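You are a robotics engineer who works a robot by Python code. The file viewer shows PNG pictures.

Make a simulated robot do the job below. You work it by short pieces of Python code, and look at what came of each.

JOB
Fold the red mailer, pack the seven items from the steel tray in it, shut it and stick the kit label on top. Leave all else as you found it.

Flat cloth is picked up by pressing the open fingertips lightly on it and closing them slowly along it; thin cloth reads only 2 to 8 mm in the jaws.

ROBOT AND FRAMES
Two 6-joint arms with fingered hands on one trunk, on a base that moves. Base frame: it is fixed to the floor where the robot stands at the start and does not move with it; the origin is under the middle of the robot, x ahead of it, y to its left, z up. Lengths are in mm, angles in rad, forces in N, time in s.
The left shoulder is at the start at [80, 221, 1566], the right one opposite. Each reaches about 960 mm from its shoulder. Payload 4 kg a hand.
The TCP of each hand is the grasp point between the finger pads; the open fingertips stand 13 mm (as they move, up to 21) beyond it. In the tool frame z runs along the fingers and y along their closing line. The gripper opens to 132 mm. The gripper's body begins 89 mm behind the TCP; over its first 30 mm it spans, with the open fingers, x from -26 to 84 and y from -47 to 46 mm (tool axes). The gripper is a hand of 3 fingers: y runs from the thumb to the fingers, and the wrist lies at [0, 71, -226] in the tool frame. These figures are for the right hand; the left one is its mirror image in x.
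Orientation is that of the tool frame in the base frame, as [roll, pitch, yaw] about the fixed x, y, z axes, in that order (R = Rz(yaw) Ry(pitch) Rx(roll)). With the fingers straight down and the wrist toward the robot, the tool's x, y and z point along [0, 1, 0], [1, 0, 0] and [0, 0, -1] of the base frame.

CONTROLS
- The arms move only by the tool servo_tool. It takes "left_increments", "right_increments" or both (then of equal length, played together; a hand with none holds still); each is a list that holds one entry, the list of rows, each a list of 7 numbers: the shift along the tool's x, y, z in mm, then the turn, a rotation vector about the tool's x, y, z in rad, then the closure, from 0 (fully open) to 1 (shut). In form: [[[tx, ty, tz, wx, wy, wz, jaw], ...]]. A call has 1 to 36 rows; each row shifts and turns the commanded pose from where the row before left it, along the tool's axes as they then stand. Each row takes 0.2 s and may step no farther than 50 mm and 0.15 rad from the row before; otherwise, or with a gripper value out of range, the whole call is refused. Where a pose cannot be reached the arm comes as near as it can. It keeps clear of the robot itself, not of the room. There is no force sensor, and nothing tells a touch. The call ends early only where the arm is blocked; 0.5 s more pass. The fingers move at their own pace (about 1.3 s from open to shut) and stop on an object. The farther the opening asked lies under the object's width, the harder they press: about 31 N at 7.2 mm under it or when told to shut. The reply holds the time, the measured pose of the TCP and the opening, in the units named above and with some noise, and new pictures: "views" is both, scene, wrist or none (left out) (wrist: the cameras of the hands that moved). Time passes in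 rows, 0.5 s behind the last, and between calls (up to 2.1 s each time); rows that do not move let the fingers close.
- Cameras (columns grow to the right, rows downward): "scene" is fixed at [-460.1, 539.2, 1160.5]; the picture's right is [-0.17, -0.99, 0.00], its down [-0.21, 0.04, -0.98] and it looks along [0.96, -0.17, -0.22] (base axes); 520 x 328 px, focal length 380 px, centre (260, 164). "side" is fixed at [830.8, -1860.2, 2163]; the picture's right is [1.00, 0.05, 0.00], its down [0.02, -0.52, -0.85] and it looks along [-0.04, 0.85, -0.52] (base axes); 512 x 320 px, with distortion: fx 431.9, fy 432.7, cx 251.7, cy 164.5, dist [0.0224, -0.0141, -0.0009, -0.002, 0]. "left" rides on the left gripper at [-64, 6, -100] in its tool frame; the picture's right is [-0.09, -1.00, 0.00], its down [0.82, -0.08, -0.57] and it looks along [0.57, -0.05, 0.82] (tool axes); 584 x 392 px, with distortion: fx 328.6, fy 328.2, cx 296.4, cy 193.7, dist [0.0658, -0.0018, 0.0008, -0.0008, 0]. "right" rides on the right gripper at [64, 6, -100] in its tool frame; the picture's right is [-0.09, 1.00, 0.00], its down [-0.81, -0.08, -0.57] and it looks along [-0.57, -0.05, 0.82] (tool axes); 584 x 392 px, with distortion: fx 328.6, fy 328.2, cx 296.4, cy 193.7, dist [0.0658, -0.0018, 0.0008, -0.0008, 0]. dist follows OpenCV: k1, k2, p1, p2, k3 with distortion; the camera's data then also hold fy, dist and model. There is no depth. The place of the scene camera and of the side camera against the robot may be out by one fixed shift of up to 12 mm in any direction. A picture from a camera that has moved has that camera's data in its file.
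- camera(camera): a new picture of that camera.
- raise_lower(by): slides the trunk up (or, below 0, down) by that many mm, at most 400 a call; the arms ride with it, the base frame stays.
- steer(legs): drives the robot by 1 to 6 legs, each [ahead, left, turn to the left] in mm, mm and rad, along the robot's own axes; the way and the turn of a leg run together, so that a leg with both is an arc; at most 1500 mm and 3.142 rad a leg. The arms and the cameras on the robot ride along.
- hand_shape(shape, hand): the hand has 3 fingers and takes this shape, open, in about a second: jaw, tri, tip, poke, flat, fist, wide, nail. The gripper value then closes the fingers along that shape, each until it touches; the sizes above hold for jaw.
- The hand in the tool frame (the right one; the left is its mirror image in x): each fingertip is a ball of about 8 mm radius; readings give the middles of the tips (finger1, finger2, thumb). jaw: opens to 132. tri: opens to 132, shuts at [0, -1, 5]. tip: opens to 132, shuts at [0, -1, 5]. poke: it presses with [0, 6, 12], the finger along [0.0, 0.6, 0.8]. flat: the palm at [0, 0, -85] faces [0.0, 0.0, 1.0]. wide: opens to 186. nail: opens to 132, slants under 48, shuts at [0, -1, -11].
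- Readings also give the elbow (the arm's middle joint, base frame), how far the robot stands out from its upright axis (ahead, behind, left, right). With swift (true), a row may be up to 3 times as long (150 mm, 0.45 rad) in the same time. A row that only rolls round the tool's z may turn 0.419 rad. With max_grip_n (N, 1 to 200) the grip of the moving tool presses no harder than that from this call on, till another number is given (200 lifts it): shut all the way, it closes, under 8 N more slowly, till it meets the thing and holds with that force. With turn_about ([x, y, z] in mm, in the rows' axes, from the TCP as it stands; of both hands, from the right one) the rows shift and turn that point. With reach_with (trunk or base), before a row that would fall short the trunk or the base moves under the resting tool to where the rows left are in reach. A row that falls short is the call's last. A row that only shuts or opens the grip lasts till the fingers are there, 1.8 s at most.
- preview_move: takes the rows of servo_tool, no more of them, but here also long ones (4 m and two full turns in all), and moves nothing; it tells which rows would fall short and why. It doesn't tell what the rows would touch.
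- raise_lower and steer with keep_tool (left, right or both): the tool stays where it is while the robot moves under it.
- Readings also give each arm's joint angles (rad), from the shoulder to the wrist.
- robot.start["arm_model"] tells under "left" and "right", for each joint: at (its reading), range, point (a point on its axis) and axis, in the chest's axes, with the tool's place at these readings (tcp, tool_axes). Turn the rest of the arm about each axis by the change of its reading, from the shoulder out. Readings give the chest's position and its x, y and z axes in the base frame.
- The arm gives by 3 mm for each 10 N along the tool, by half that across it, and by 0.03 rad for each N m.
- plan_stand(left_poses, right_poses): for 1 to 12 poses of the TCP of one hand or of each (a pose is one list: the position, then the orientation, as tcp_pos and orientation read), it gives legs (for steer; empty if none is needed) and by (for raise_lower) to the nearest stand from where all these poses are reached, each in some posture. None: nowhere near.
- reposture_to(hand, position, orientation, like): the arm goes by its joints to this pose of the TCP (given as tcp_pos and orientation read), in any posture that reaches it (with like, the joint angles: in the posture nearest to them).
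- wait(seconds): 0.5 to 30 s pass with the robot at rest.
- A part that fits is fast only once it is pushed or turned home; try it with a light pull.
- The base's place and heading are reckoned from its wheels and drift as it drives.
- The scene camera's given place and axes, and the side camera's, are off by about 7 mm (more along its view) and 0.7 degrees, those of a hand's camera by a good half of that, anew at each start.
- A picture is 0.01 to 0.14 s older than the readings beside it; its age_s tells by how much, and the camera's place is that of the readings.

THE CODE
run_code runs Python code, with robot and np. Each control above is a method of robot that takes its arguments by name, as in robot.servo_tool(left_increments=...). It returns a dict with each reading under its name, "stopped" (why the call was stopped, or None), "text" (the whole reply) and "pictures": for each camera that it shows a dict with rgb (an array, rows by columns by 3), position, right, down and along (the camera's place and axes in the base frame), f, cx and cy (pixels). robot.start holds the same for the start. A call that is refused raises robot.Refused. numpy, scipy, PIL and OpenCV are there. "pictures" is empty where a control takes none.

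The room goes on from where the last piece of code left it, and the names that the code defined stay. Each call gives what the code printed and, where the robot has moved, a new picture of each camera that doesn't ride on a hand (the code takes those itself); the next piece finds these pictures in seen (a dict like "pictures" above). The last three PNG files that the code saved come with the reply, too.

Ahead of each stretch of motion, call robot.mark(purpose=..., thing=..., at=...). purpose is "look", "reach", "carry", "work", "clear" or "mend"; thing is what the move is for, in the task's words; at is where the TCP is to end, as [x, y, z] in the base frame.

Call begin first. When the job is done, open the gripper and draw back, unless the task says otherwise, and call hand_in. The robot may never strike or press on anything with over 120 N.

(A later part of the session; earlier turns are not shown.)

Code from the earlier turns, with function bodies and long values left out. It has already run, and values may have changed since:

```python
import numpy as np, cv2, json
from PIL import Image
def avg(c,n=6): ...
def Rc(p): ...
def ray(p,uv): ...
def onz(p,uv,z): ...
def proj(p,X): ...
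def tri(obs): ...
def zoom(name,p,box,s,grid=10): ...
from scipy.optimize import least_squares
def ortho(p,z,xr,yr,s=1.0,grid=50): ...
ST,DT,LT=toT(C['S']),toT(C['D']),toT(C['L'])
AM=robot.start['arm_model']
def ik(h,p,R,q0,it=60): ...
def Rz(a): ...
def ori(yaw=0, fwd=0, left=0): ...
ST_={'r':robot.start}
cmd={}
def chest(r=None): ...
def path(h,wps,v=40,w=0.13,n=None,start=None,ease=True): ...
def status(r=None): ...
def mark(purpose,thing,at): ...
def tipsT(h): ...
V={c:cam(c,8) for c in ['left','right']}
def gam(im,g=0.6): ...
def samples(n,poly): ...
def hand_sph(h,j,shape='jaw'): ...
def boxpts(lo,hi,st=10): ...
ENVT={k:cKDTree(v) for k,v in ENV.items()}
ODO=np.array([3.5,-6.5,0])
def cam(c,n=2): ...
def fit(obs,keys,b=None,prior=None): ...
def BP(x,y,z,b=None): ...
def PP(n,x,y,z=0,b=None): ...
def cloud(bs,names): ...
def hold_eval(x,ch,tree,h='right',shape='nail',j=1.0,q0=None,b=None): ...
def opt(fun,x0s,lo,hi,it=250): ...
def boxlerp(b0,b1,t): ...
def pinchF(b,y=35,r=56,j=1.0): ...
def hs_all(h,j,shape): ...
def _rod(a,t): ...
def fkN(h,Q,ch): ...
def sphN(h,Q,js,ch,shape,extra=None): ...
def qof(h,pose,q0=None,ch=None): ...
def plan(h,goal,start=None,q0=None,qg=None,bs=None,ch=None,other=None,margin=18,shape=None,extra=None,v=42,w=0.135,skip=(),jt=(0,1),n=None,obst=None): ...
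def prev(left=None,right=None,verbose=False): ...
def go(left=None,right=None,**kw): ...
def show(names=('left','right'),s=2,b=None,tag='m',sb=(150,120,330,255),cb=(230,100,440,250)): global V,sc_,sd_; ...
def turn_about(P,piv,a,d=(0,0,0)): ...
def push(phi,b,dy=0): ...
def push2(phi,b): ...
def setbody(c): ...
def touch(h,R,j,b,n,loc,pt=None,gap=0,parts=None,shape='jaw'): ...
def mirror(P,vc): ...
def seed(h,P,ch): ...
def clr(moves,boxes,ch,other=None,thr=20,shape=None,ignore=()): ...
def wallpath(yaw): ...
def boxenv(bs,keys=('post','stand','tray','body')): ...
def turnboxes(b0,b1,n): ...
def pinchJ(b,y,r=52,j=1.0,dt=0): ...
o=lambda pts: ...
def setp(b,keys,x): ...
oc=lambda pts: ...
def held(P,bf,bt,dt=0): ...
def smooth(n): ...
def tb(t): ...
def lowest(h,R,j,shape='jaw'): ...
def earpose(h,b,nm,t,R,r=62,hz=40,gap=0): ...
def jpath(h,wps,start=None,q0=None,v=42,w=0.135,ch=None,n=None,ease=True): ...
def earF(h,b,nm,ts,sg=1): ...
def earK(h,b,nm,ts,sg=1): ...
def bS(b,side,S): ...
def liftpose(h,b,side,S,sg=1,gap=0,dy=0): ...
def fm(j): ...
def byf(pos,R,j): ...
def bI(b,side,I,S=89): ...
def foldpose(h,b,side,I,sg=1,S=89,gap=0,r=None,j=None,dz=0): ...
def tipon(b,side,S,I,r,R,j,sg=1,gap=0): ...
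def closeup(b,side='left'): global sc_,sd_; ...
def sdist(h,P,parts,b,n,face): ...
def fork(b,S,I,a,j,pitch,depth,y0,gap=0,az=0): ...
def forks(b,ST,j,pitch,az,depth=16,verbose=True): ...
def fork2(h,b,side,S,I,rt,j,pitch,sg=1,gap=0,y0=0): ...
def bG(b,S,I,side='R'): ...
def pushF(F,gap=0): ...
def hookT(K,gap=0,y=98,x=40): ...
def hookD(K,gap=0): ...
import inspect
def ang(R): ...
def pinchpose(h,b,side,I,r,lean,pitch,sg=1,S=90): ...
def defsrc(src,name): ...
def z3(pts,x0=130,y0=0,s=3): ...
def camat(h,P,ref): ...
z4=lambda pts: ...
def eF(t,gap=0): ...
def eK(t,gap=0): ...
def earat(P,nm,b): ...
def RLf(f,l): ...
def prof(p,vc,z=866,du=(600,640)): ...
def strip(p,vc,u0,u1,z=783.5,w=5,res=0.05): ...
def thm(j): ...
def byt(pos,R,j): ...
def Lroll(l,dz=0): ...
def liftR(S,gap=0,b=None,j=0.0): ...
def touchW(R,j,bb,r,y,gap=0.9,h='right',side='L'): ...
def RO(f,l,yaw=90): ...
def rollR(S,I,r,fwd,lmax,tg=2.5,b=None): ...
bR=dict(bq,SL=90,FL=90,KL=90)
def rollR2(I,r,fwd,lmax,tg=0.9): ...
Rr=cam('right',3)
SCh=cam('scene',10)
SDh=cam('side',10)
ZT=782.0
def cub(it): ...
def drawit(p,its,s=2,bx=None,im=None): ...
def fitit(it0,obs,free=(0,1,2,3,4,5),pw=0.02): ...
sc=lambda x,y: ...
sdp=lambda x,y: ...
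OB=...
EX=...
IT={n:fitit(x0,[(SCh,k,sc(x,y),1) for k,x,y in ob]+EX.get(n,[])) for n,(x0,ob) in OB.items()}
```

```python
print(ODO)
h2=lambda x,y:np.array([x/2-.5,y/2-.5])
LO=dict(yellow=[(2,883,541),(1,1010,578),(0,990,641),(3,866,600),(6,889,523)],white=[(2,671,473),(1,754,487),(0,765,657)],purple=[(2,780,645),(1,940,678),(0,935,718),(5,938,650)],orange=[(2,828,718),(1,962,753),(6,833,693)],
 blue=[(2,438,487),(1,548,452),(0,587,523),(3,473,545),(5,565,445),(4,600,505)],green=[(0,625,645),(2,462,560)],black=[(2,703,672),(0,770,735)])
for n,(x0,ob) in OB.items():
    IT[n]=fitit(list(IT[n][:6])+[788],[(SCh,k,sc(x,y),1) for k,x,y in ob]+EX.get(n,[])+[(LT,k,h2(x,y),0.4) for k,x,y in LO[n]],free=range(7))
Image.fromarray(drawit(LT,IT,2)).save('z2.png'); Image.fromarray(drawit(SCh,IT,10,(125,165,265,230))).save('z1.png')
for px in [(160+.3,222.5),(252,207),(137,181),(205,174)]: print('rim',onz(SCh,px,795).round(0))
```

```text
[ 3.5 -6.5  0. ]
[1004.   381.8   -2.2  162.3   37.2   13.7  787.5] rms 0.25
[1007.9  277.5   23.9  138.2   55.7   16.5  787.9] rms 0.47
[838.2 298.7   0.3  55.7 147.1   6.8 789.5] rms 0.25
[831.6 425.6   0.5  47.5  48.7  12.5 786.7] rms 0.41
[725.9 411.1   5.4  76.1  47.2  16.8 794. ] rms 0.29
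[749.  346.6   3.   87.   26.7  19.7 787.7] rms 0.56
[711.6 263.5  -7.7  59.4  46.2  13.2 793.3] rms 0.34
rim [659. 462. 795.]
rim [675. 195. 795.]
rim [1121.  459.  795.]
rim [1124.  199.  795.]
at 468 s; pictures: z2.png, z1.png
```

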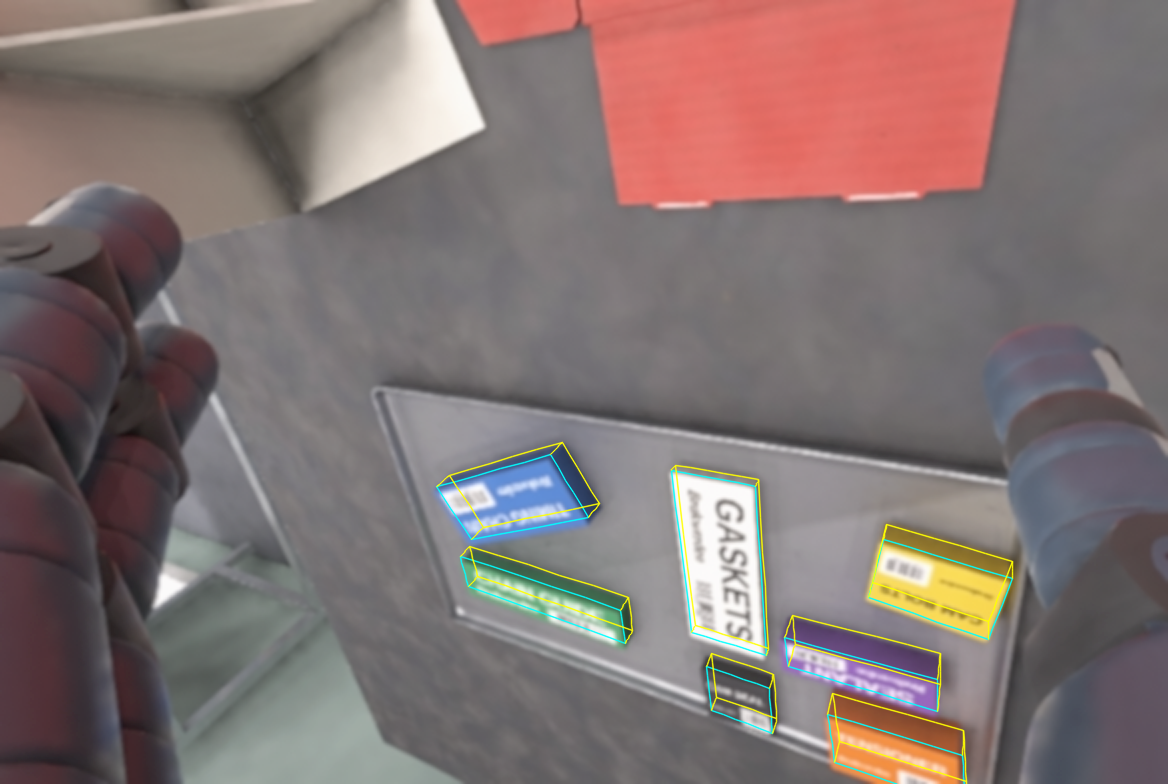

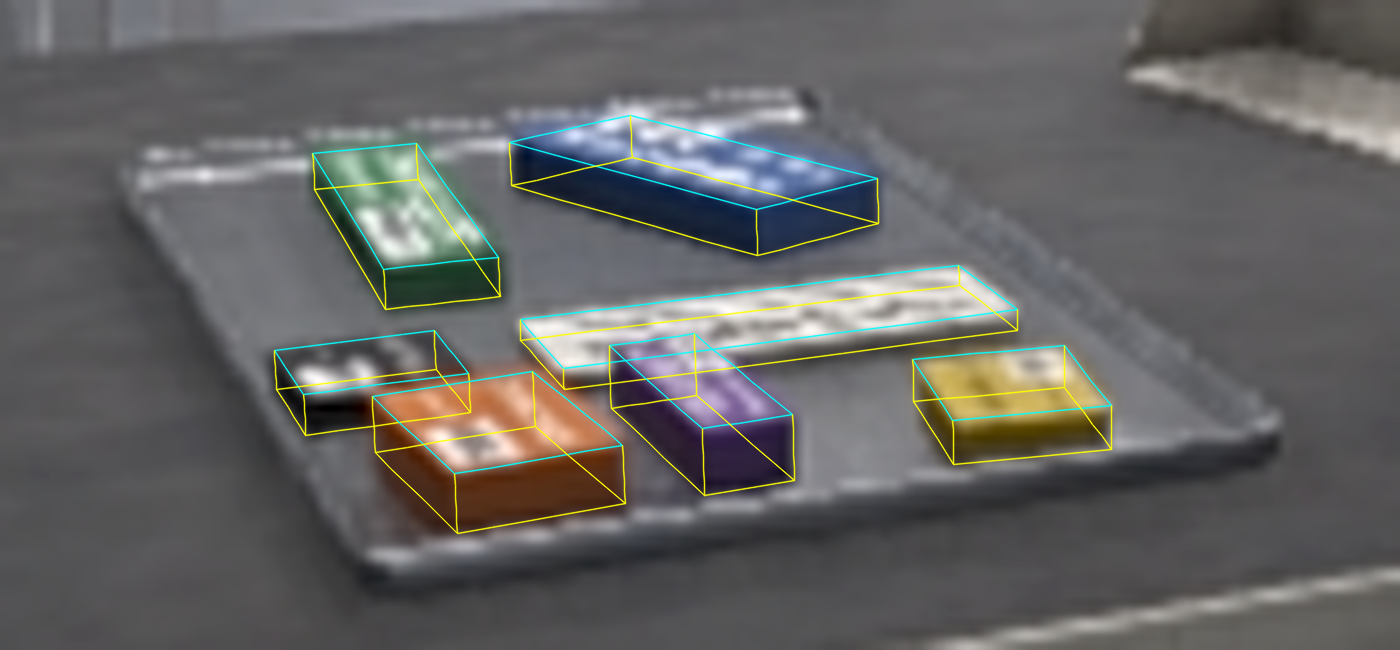

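```python
print(ENVT.keys(), AM['left']['range'])
for j in (0.45,0.55,0.65,0.75):
    hs=hand_sph('left',j,'jaw'); f=hs['f1']; t=hs['th']; k=np.argmax(f[:,1]+f[:,3]); m=np.argmin(t[:,1]-t[:,3]); print(j,f[k].round(0),t[m].round(0))
print(hand_sph('left',.5,'jaw')['cam'].round(0))
def marg(h,P,ch):
    q=seed(h,P,ch); c,Rch=ch; q,ep,er=ik(h,Rch.T@(P[0]-c),Rch.T@P[1],q); rg=np.array(AM[h]['range']); return max(ep,er*300),np.delete(np.minimum(q-rg[:,0],rg[:,1]-q),2).min(),q
cu,cv_=718,-63
poses=dict(green=(990,382,797,-92,8,0),blue=(995,272,798,-66,8,0),white180=(838,299,797,-180,0,0),white0=(838,299,797,0,0,0),black=(832,426,797,-90,5,0),orange=(730,410,799,-85,8,0),purple=(749,347,799,-87,8,0),yellow=(715,262,797,-98,8,0),
 pG=(cu-10,cv_,793,-90,8,0),pB=(cu-5,cv_-68,797,-90,8,-8),pW=(cu+5,cv_+68,796,-90,3,8),pO=(cu-30,cv_+60,803,-90,8,0),pK=(cu-35,cv_-60,810,-90,8,0),hi=(cu-20,cv_+130,905,-90,22,0))
for vr in (0,60):
  for z in (1280,1330,1380):
    ch=(np.array([232,vr,z]),np.eye(3)); out=[]
    for n,p in poses.items():
        e,m,q=marg('left',[np.array(p[:3],float),ori(*p[3:]),.5],ch); out.append(f'{n}:{"X%d"%e if e>1 else "%.2f"%m}')
    print(vr,z,' '.join(out))
```

```text
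dict_keys(['post', 'bar', 'stand', 'tray', 'body']) [[-1.8675, 1.8675], [-1.15192, 2.16421], [0.0, 0.0], [0.03491, 2.56563], [-2.86234, 2.86234], [-2.00713, 2.00713], [-3.00197, 3.00197]]
0.45 [-12.  64. -46.  12.] [  0. -64. -46.  12.]
0.55 [-12.  62. -45.  12.] [  0. -62. -45.  12.]
0.65 [-12.  59. -44.  12.] [  0. -59. -44.  12.]
0.75 [-12.  56. -42.  12.] [  0. -56. -42.  12.]
[[ -40.    6. -108.   16.]
 [ -48.    6. -106.   16.]
 [ -55.    6. -105.   16.]
 [ -62.    6. -104.   16.]
 [ -70.    6. -102.   16.]]
0 1280 green:0.59 blue:X11 white180:0.02 white0:X140 black:0.42 orange:0.32 purple:0.26 yellow:0.24 pG:X59 pB:X43 pW:X66 pO:X68 pK:X84 hi:X58
0 1330 green:X4 blue:X27 white180:0.04 white0:X82 black:0.53 orange:0.44 purple:0.37 yellow:0.35 pG:X25 pB:X6 pW:X36 pO:X35 pK:X48 hi:X31
0 1380 green:X26 blue:X50 white180:0.06 white0:X17 black:0.64 orange:0.55 purple:0.48 yellow:0.46 pG:0.03 pB:0.11 pW:X3 pO:X1 pK:X10 hi:X2
60 1280 green:0.61 blue:X13 white180:X30 white0:X150 black:0.34 orange:0.24 purple:0.17 yellow:0.15 pG:X57 pB:X30 pW:X72 pO:X77 pK:X72 hi:X77
60 1330 green:0.25 blue:X30 white180:X29 white0:X89 black:0.44 orange:0.35 purple:0.28 yellow:0.25 pG:X21 pB:0.03 pW:X39 pO:X42 pK:X34 hi:X51
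60 1380 green:X21 blue:X51 white180:X28 white0:X26 black:0.56 orange:0.46 purple:0.39 yellow:0.36 pG:0.06 pB:0.17 pW:X2 pO:X7 pK:0.03 hi:X23
at 468 s; pictures: none, as the robot has not moved
```

```python
cu,cv_=740,-63
far=dict(green=(990,382,797,-92,8,0),blue=(990,270,798,-66,8,0),blue2=(1000,274,798,-66,12,0))
near=dict(white180=(838,299,797,-178,0,0),white0=(838,299,797,0,0,0),black=(832,426,797,-90,5,0),orange=(730,410,799,-85,8,0),purple=(749,347,799,-87,8,0),yellow=(715,262,797,-98,8,0),
 pG=(cu-10,cv_,793,-90,8,0),pB=(cu-15,cv_-60,797,-90,8,-8),pW=(cu+5,cv_+60,796,-90,0,8),pO=(cu-30,cv_+55,803,-90,8,0),pK=(cu-35,cv_-55,810,-90,8,0),hi=(cu-20,cv_+130,905,-90,20,0),hi2=(cu-10,cv_,900,-90,12,0))
for vr in (-40,20):
  for z,poses in ((1230,far),(1270,far),(1420,near),(1460,near)):
    ch=(np.array([232,vr,z]),np.eye(3)); out=[]
    for n,p in poses.items():
        e,m,q=marg('left',[np.array(p[:3],float),ori(*p[3:]),.5],ch); out.append(f'{n}:{"X%d"%e if e>1 else "%.2f"%m}')
    print(vr,z,' '.join(out))
```

```text
-40 1230 green:0.62 blue:0.31 blue2:0.34
-40 1270 green:0.56 blue:X2 blue2:0.34
-40 1420 white180:0.14 white0:X9 black:0.81 orange:0.71 purple:0.63 yellow:0.62 pG:0.17 pB:0.22 pW:0.12 pO:0.14 pK:0.09 hi:0.13 hi2:X14
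-40 1460 white180:0.17 white0:X31 black:0.75 orange:0.80 purple:0.73 yellow:0.71 pG:0.29 pB:0.34 pW:0.24 pO:0.24 pK:0.21 hi:0.21 hi2:0.04
20 1230 green:0.54 blue:0.26 blue2:0.29
20 1270 green:0.63 blue:X2 blue2:0.33
20 1420 white180:X8 white0:X2 black:0.71 orange:0.61 purple:0.54 yellow:0.52 pG:0.19 pB:0.26 pW:0.14 pO:0.11 pK:0.14 hi:0.05 hi2:X18
20 1460 white180:X4 white0:X24 black:0.82 orange:0.71 purple:0.63 yellow:0.61 pG:0.33 pB:0.42 pW:0.33 pO:0.22 pK:0.30 hi:0.13 hi2:0.03
at 468 s; pictures: none, as the robot has not moved
```

```python
p,R_,_=cmd['right']
Q=path('right',[(p+[88,0,0.5],R_,1.0)],v=22)
mark('carry','red mailer',Q[-1][0])
go(right=Q,tol=18); print(tipsT('right').round(1))
box=dict(bR,SL=90,IL=180,JL=88,SR=90,IR=180,JR=90,F=87,K=88); box['c']=np.array([740.,-61.5,782.])
show(('left','right'),b=box,sb=(170,110,350,245),cb=(240,90,450,240))
```

```text
{"right joints allow a turn about the tool's z of": [4.189, -1.745]}
left [652.2  34.  939.1] err [-0.2  1.3  0.3] rot [ 0.   0.  -0.4] gap 131.4 q [-0.01  0.03  0.    1.99 -0.19 -1.79 -1.48]
right [ 741.7 -199.2  806.9] err [ 0.5  2.2 -0.1] rot [ 0.3 -0.3  0.6] gap 14.3 q [-0.42  0.51  0.    0.93 -0.66 -1.66 -1.12]
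t 469.7 chest [ 137.9 -133.7 1424. ] stopped None
[[ 730.2 -186.8  803.6]
 [ 753.3 -187.3  804.5]
 [ 742.  -207.5  806.3]]
at 470 s; pictures: scene, side, m1.png, m2.png
```

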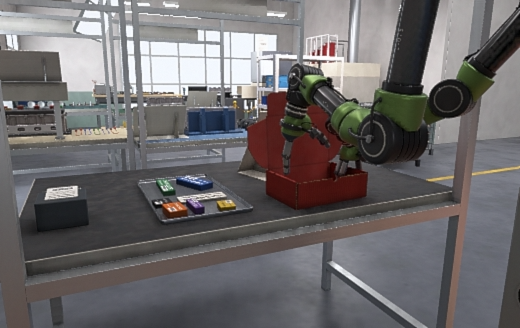

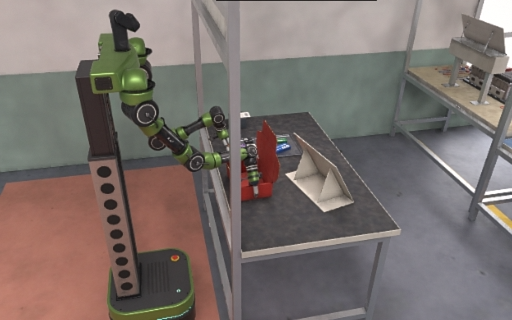

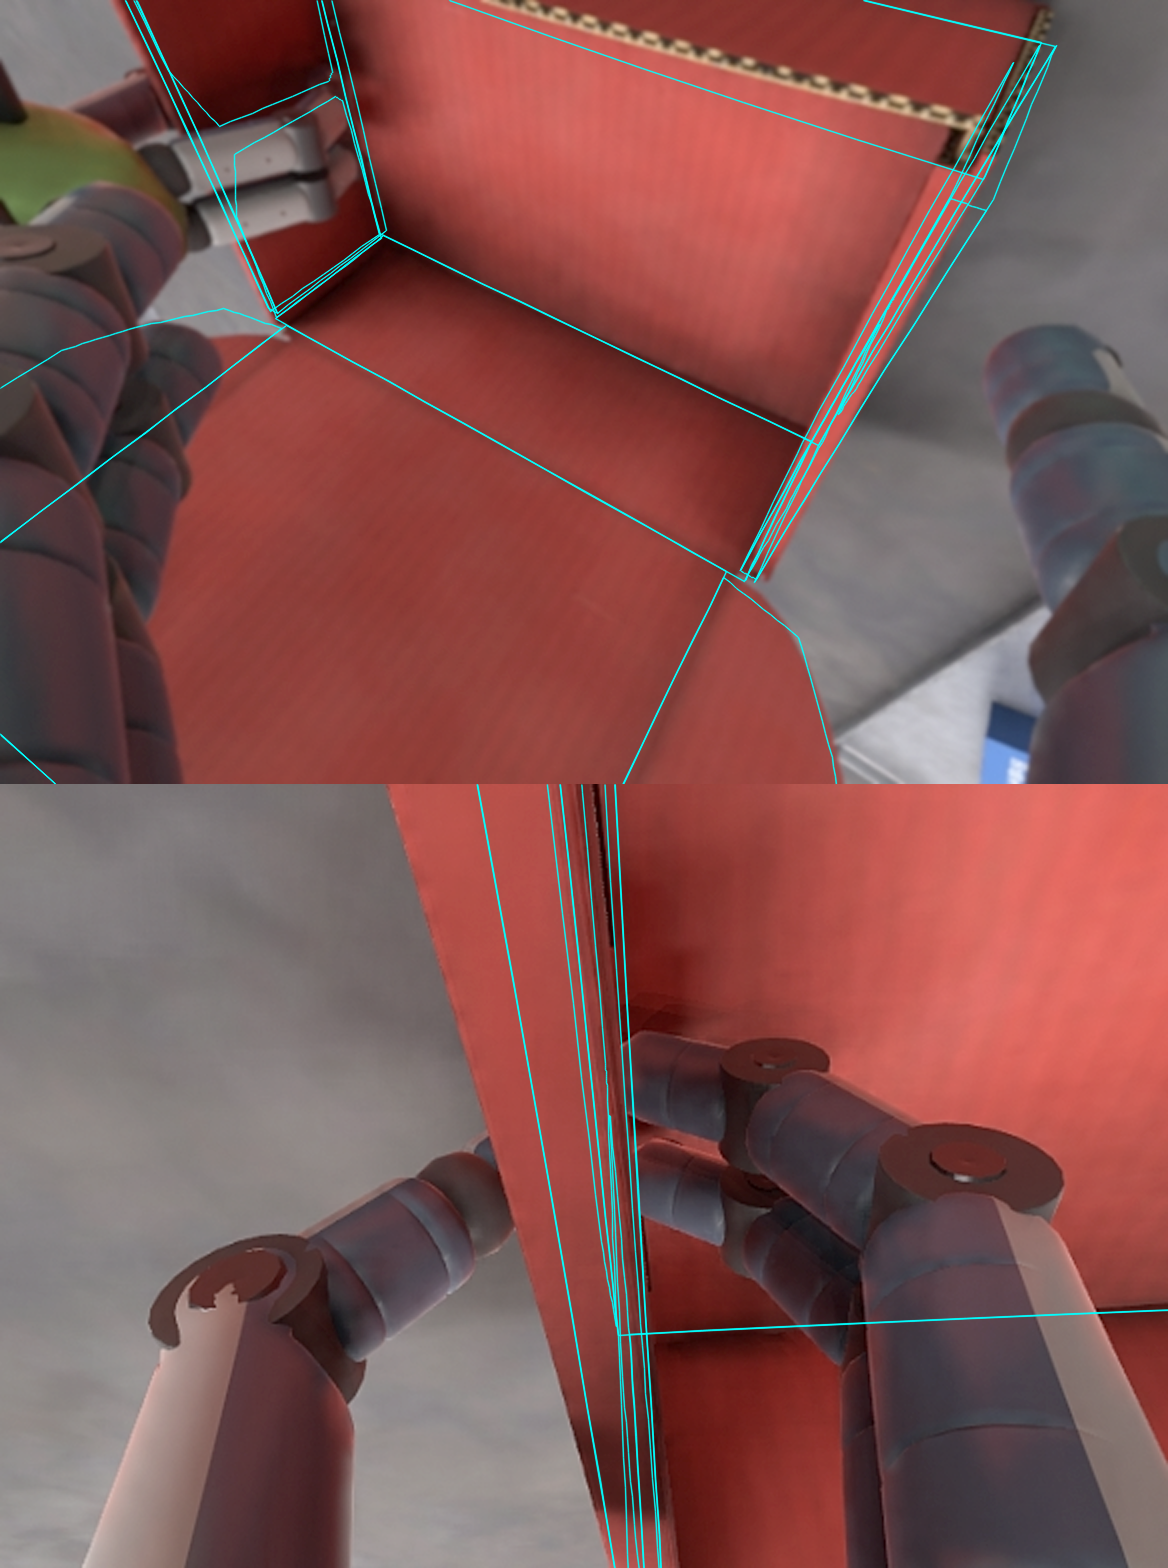

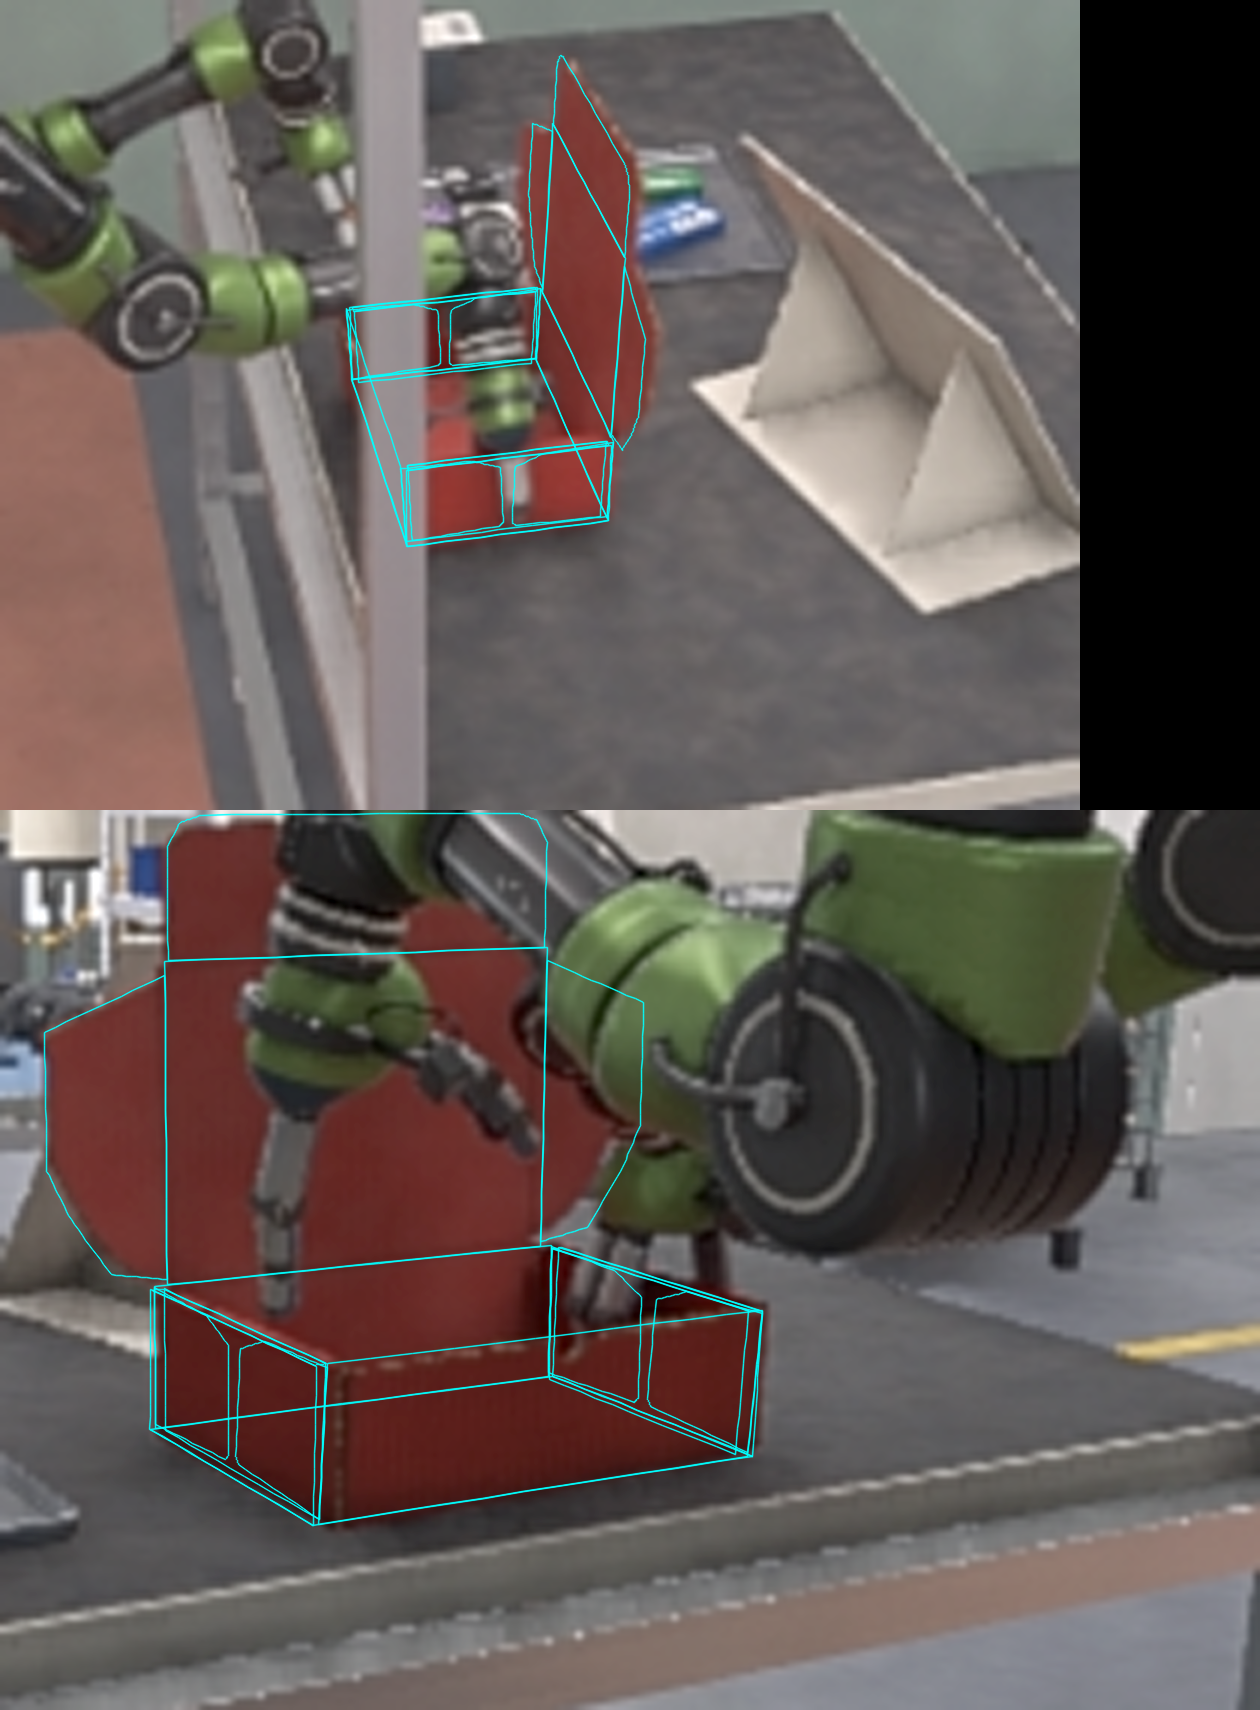

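```python
Rr=V['right']
for nm,pts in (('outer',[(390,2),(485,350),(607,770)]),):
    print(nm,[onz(Rr,np.array(q)/2-.5,865.5).round(1).tolist() for q in pts])
p,R_,_=cmd['right']; aB=3.0
def RRf(f,l): return Rz(aB)@ori(90,f,l)
Rt=RRf(8,0); jt=0.2
T1=byt(np.array([741,-197.5,882.]),Rt,jt)
Q=[[p+[0,0,1],R_,0.68]]+path('right',[(p+[0,6,24],RRf(5,-1),0.6),(p+[-1,12,66],RRf(7,0),0.5),(p+[-2,34,88],Rt,0.3),(T1[0]+[0,-3,7],Rt,jt),tuple(T1)],start=[p+[0,0,1],R_,0.68])
box=dict(box,a=-177,c=np.array([734.,-62,782]))
clr(dict(right=Q),[box],chest(),other=dict(left=cmd['left']),thr=16)
mark('reach','red mailer right wall tabs',T1[0])
go(right=Q,tol=18); Ra=cam('right',4); print(tipsT('right').round(1))
Image.fromarray(gam(zoom(None,Ra,(0,0,584,392),2,0),0.8)).save('z2.png')
```

```text
outer [[671.3, -205.4, 865.5], [692.7, -204.9, 865.5], [767.7, -201.4, 865.5]]
r.thtip-sL 8@5 | r.thtip-SL 9@5 | r.thtip-IL 9@5 | r.f1tip-base 12@0 | r.f2tip-IL 13@0 | r.f2tip-base 14@0 | r.f1tip-IL 15@0
{'right': ('miss 0.0 margin 0.16', [-0.53, 0.53, 0.0, 1.11, -0.69, -1.83, -1.16]), 'left': ('miss 0.0 margin 0.22', [-0.02, 0.04, 0.0, 1.97, -0.2, -1.79, -1.47])}
{"right joints allow a turn about the tool's z of": [0.349, -1.745]}
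left [652.4  33.9 939.1] err [0.  1.2 0.3] rot [ 0.   0.  -0.4] gap 131.4 q [-0.01  0.03  0.    1.99 -0.19 -1.79 -1.48]
right [ 736.1 -135.5  886. ] err [-1.1  0.3  0. ] rot [ 0.2 -0.1  0.1] gap 105.4 q [-0.54  0.52  0.    1.14 -0.7  -1.84 -1.17]
t 471.5 chest [ 137.9 -133.8 1424. ] stopped None
[[ 722.   -76.9  878.9]
 [ 745.7  -75.4  882.1]
 [ 740.3 -196.2  881.9]]
at 472 s; pictures: scene, side, z2.png
```

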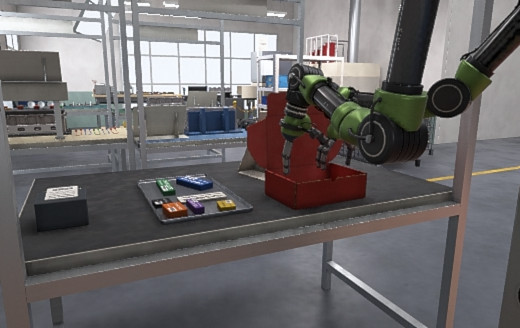

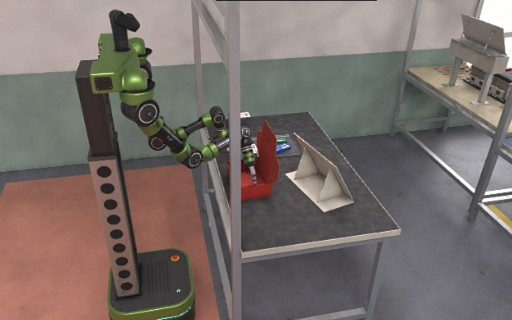

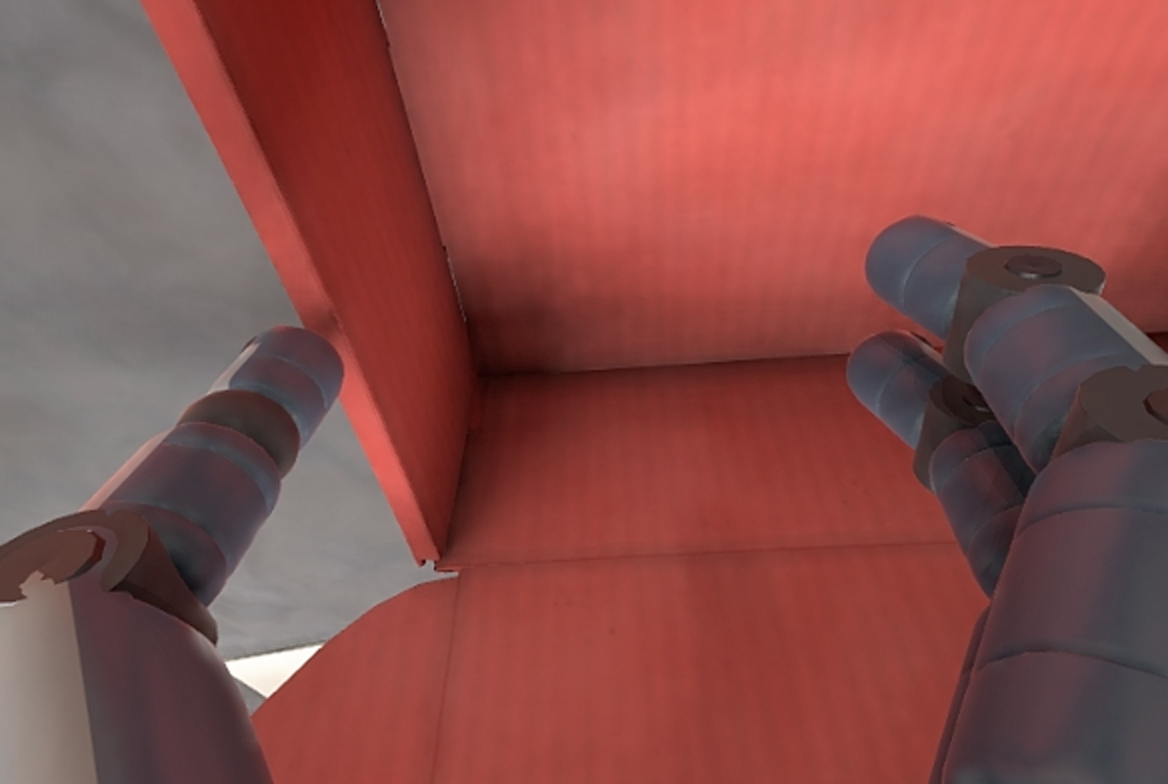

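```python
for nm,pts in (('outer',[(143,2),(285,290),(420,563)]),('inner',[(192,2),(318,278),(438,555)])):
    print(nm,[onz(Ra,np.array(q)/2-.5,865).round(1).tolist() for q in pts])
print('thumb seen',(proj(Ra,tipsT('right')[2:])*2).round(0), [onz(Ra,np.array(q)/2-.5,783.5).round(1).tolist() for q in [(388,45),(445,247),(467,325),(480,376),(840,355)]])
```

```text
outer [[681.3, -200.8, 865.0], [731.9, -199.5, 865.0], [833.8, -194.7, 865.0]]
inner [[681.4, -193.8, 865.0], [729.3, -192.0, 865.0], [829.8, -188.4, 865.0]]
thumb seen [[288. 375.]] [[710.1, -190.4, 783.5], [771.4, -187.8, 783.5], [804.4, -186.2, 783.5], [829.9, -185.6, 783.5], [825.6, -45.1, 783.5]]
at 472 s; pictures: none, as the robot has not moved
```

```python
pp=T1[0]+[0.5,2.2,0]
mark('work','red mailer right wall tabs',pp+[0,0,-21])
go(right=[[pp+[0,dv,-d],Rt,jt] for d,dv in ((5,0),(10,0),(15,0.5),(19,1),(21.5,1),(21.5,1))],tol=20); Rb=cam('right',4); print(tipsT('right').round(1))
Image.fromarray(np.hstack([gam(zoom(None,p,(170,0,270,190),6,0),0.7) for p in (Ra,Rb)])).save('z2.png')
```

```text
{"right joints allow a turn about the tool's z of": [0.698, -1.745]}
left [651.6  34.3 939.2] err [-0.8  1.6  0.4] rot [-0.  -0.1 -0.4] gap 131.4 q [-0.01  0.03  0.    1.98 -0.19 -1.79 -1.48]
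right [ 739.2 -132.5  872.4] err [1.5 0.1 7.9] rot [-1.8 -0.6 -0.1] gap 105.9 q [-0.56  0.55  0.    1.05 -0.72 -1.81 -1.12]
t 473.4 chest [ 137.  -133.  1423.9] stopped None
[[ 724.8  -74.1  862.5]
 [ 748.2  -70.5  866.9]
 [ 743.8 -197.7  871.3]]
at 473 s; pictures: scene, side, z2.png
```

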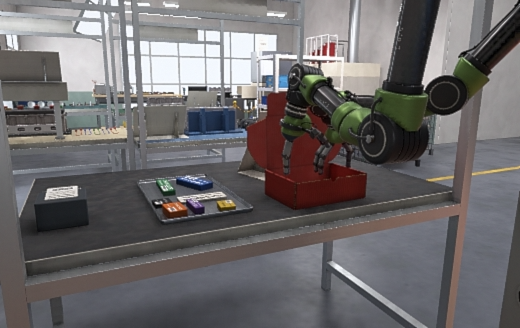

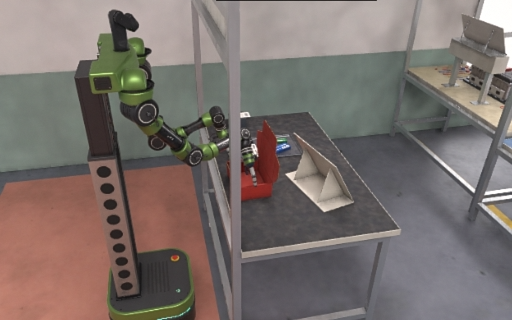

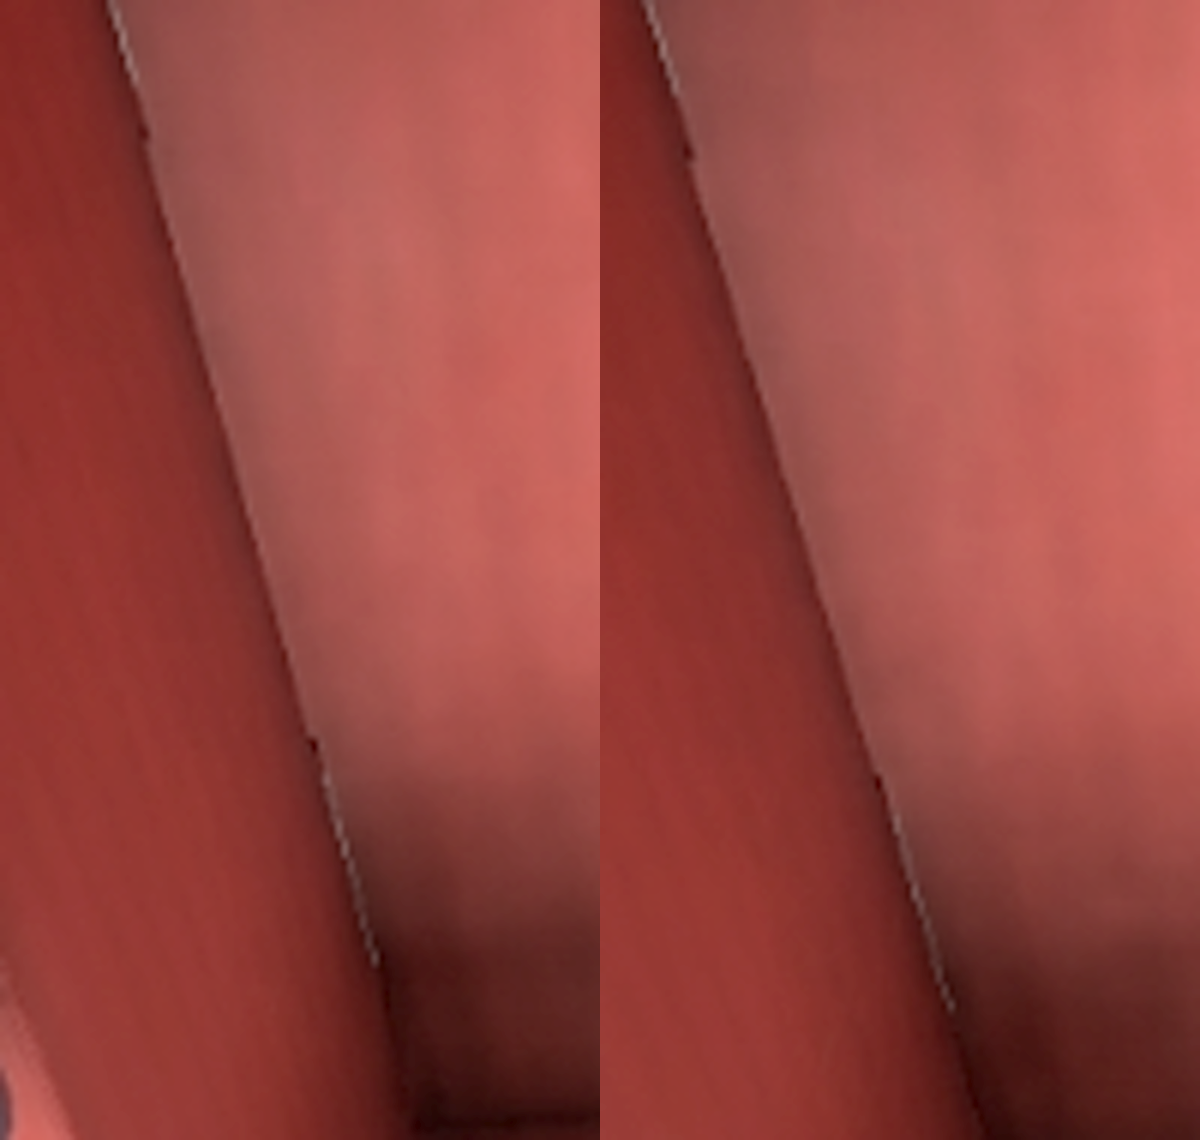

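```python
go(right=[[pp+[0,dv,-d],Rt,jt] for d,dv in ((13,1),(8.5,3),(12,4.2),(17,4.6),(21,5),(23,5.2),(23,5.2))],tol=20); Rb=cam('right',4); print(tipsT('right').round(1))
Image.fromarray(np.hstack([gam(zoom(None,p,(130,0,270,210),5,0),0.7) for p in (Ra,Rb)])).save('z2.png')
```

```text
{"right joints allow a turn about the tool's z of": [0.698, -1.745]}
left [652.3  33.6 938.8] err [-0.1  0.9 -0. ] rot [-0.  -0.1 -0.4] gap 131.4 q [-0.01  0.03  0.    1.98 -0.19 -1.79 -1.48]
right [ 740.2 -127.7  873.3] err [ 2.5  0.7 10.3] rot [-1.9 -0.8 -0.1] gap 104.1 q [-0.56  0.56  0.    1.03 -0.72 -1.81 -1.11]
t 475.1 chest [ 136.8 -133.1 1423.9] stopped None
[[ 725.9  -69.3  863.3]
 [ 749.3  -65.7  867.7]
 [ 743.4 -190.6  873. ]]
at 475 s; pictures: scene, side, z2.png
```

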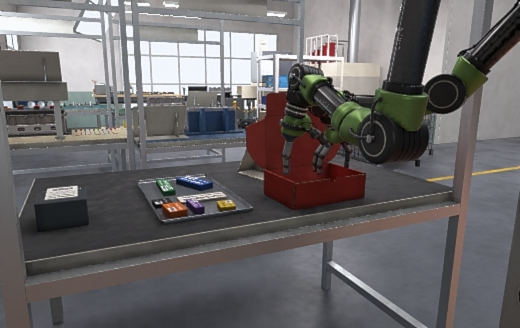

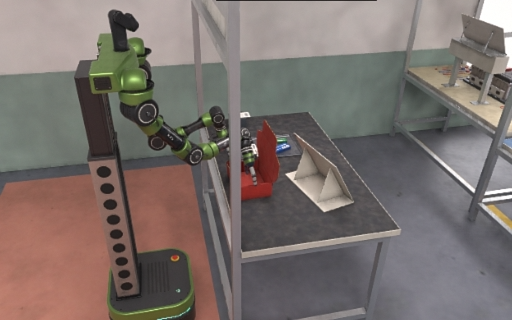

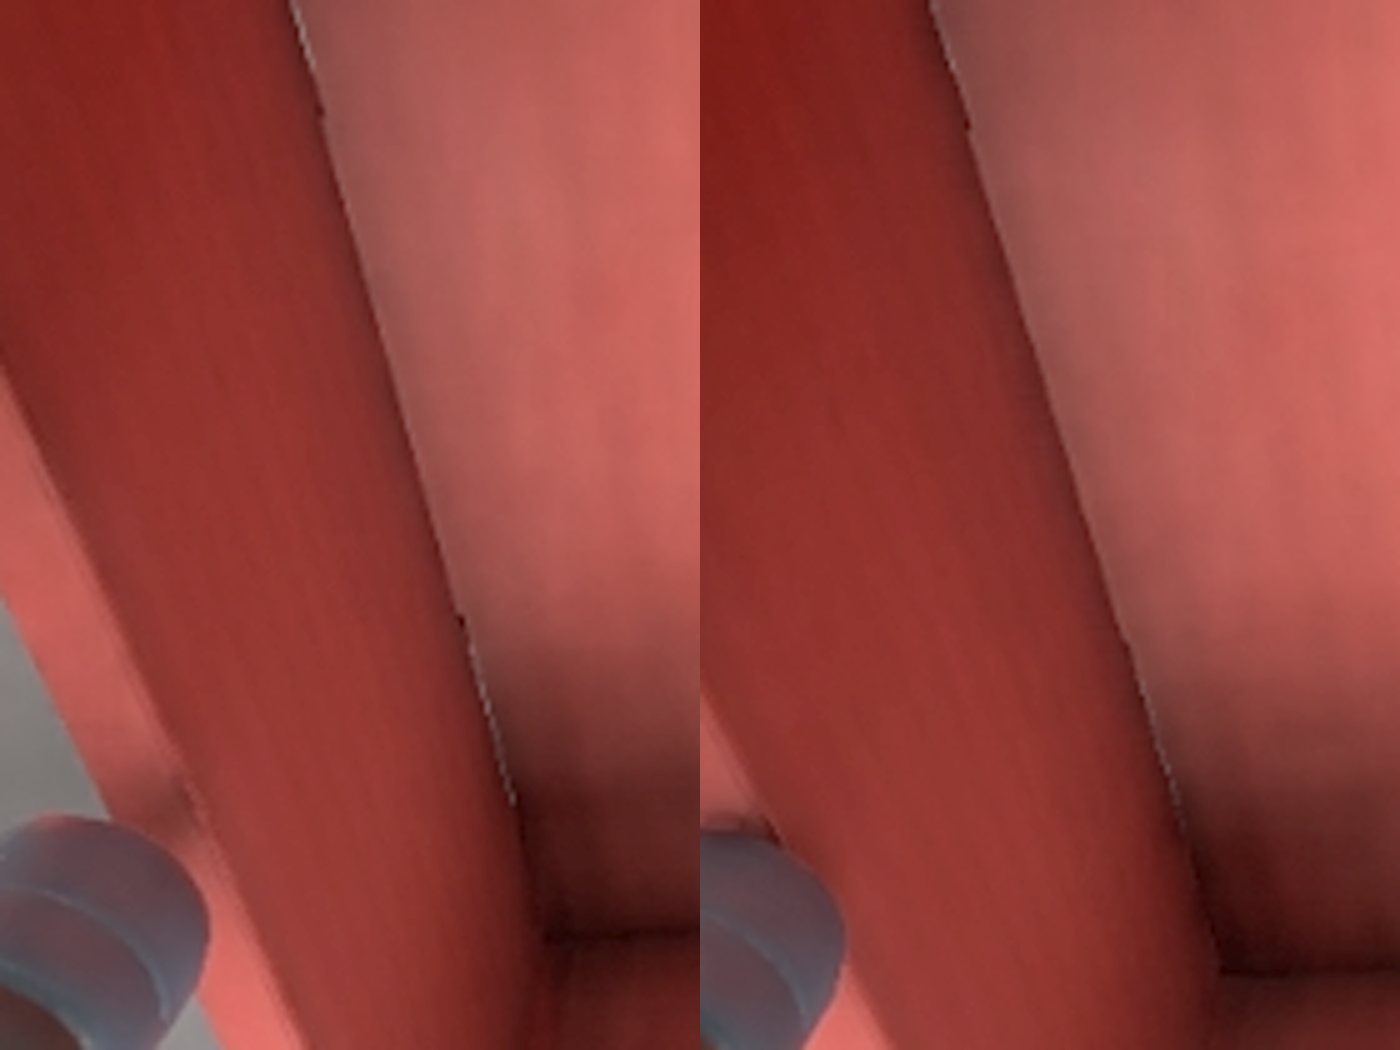

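```python
Rb=cam('right',6); L=cam('left',4)
Image.fromarray(gam(zoom(None,Rb,(0,0,584,392),2,0),0.8)).save('z1.png')
Image.fromarray(np.hstack([gam(zoom(None,p,(170,0,250,180),7,0),0.7) for p in (Ra,Rb)])).save('z2.png')
Image.fromarray(gam(zoom(None,L,(40,0,240,140),6,0),0.6)).save('z3.png')
```

```text
at 475 s; pictures: z1.png, z2.png, z3.png
```

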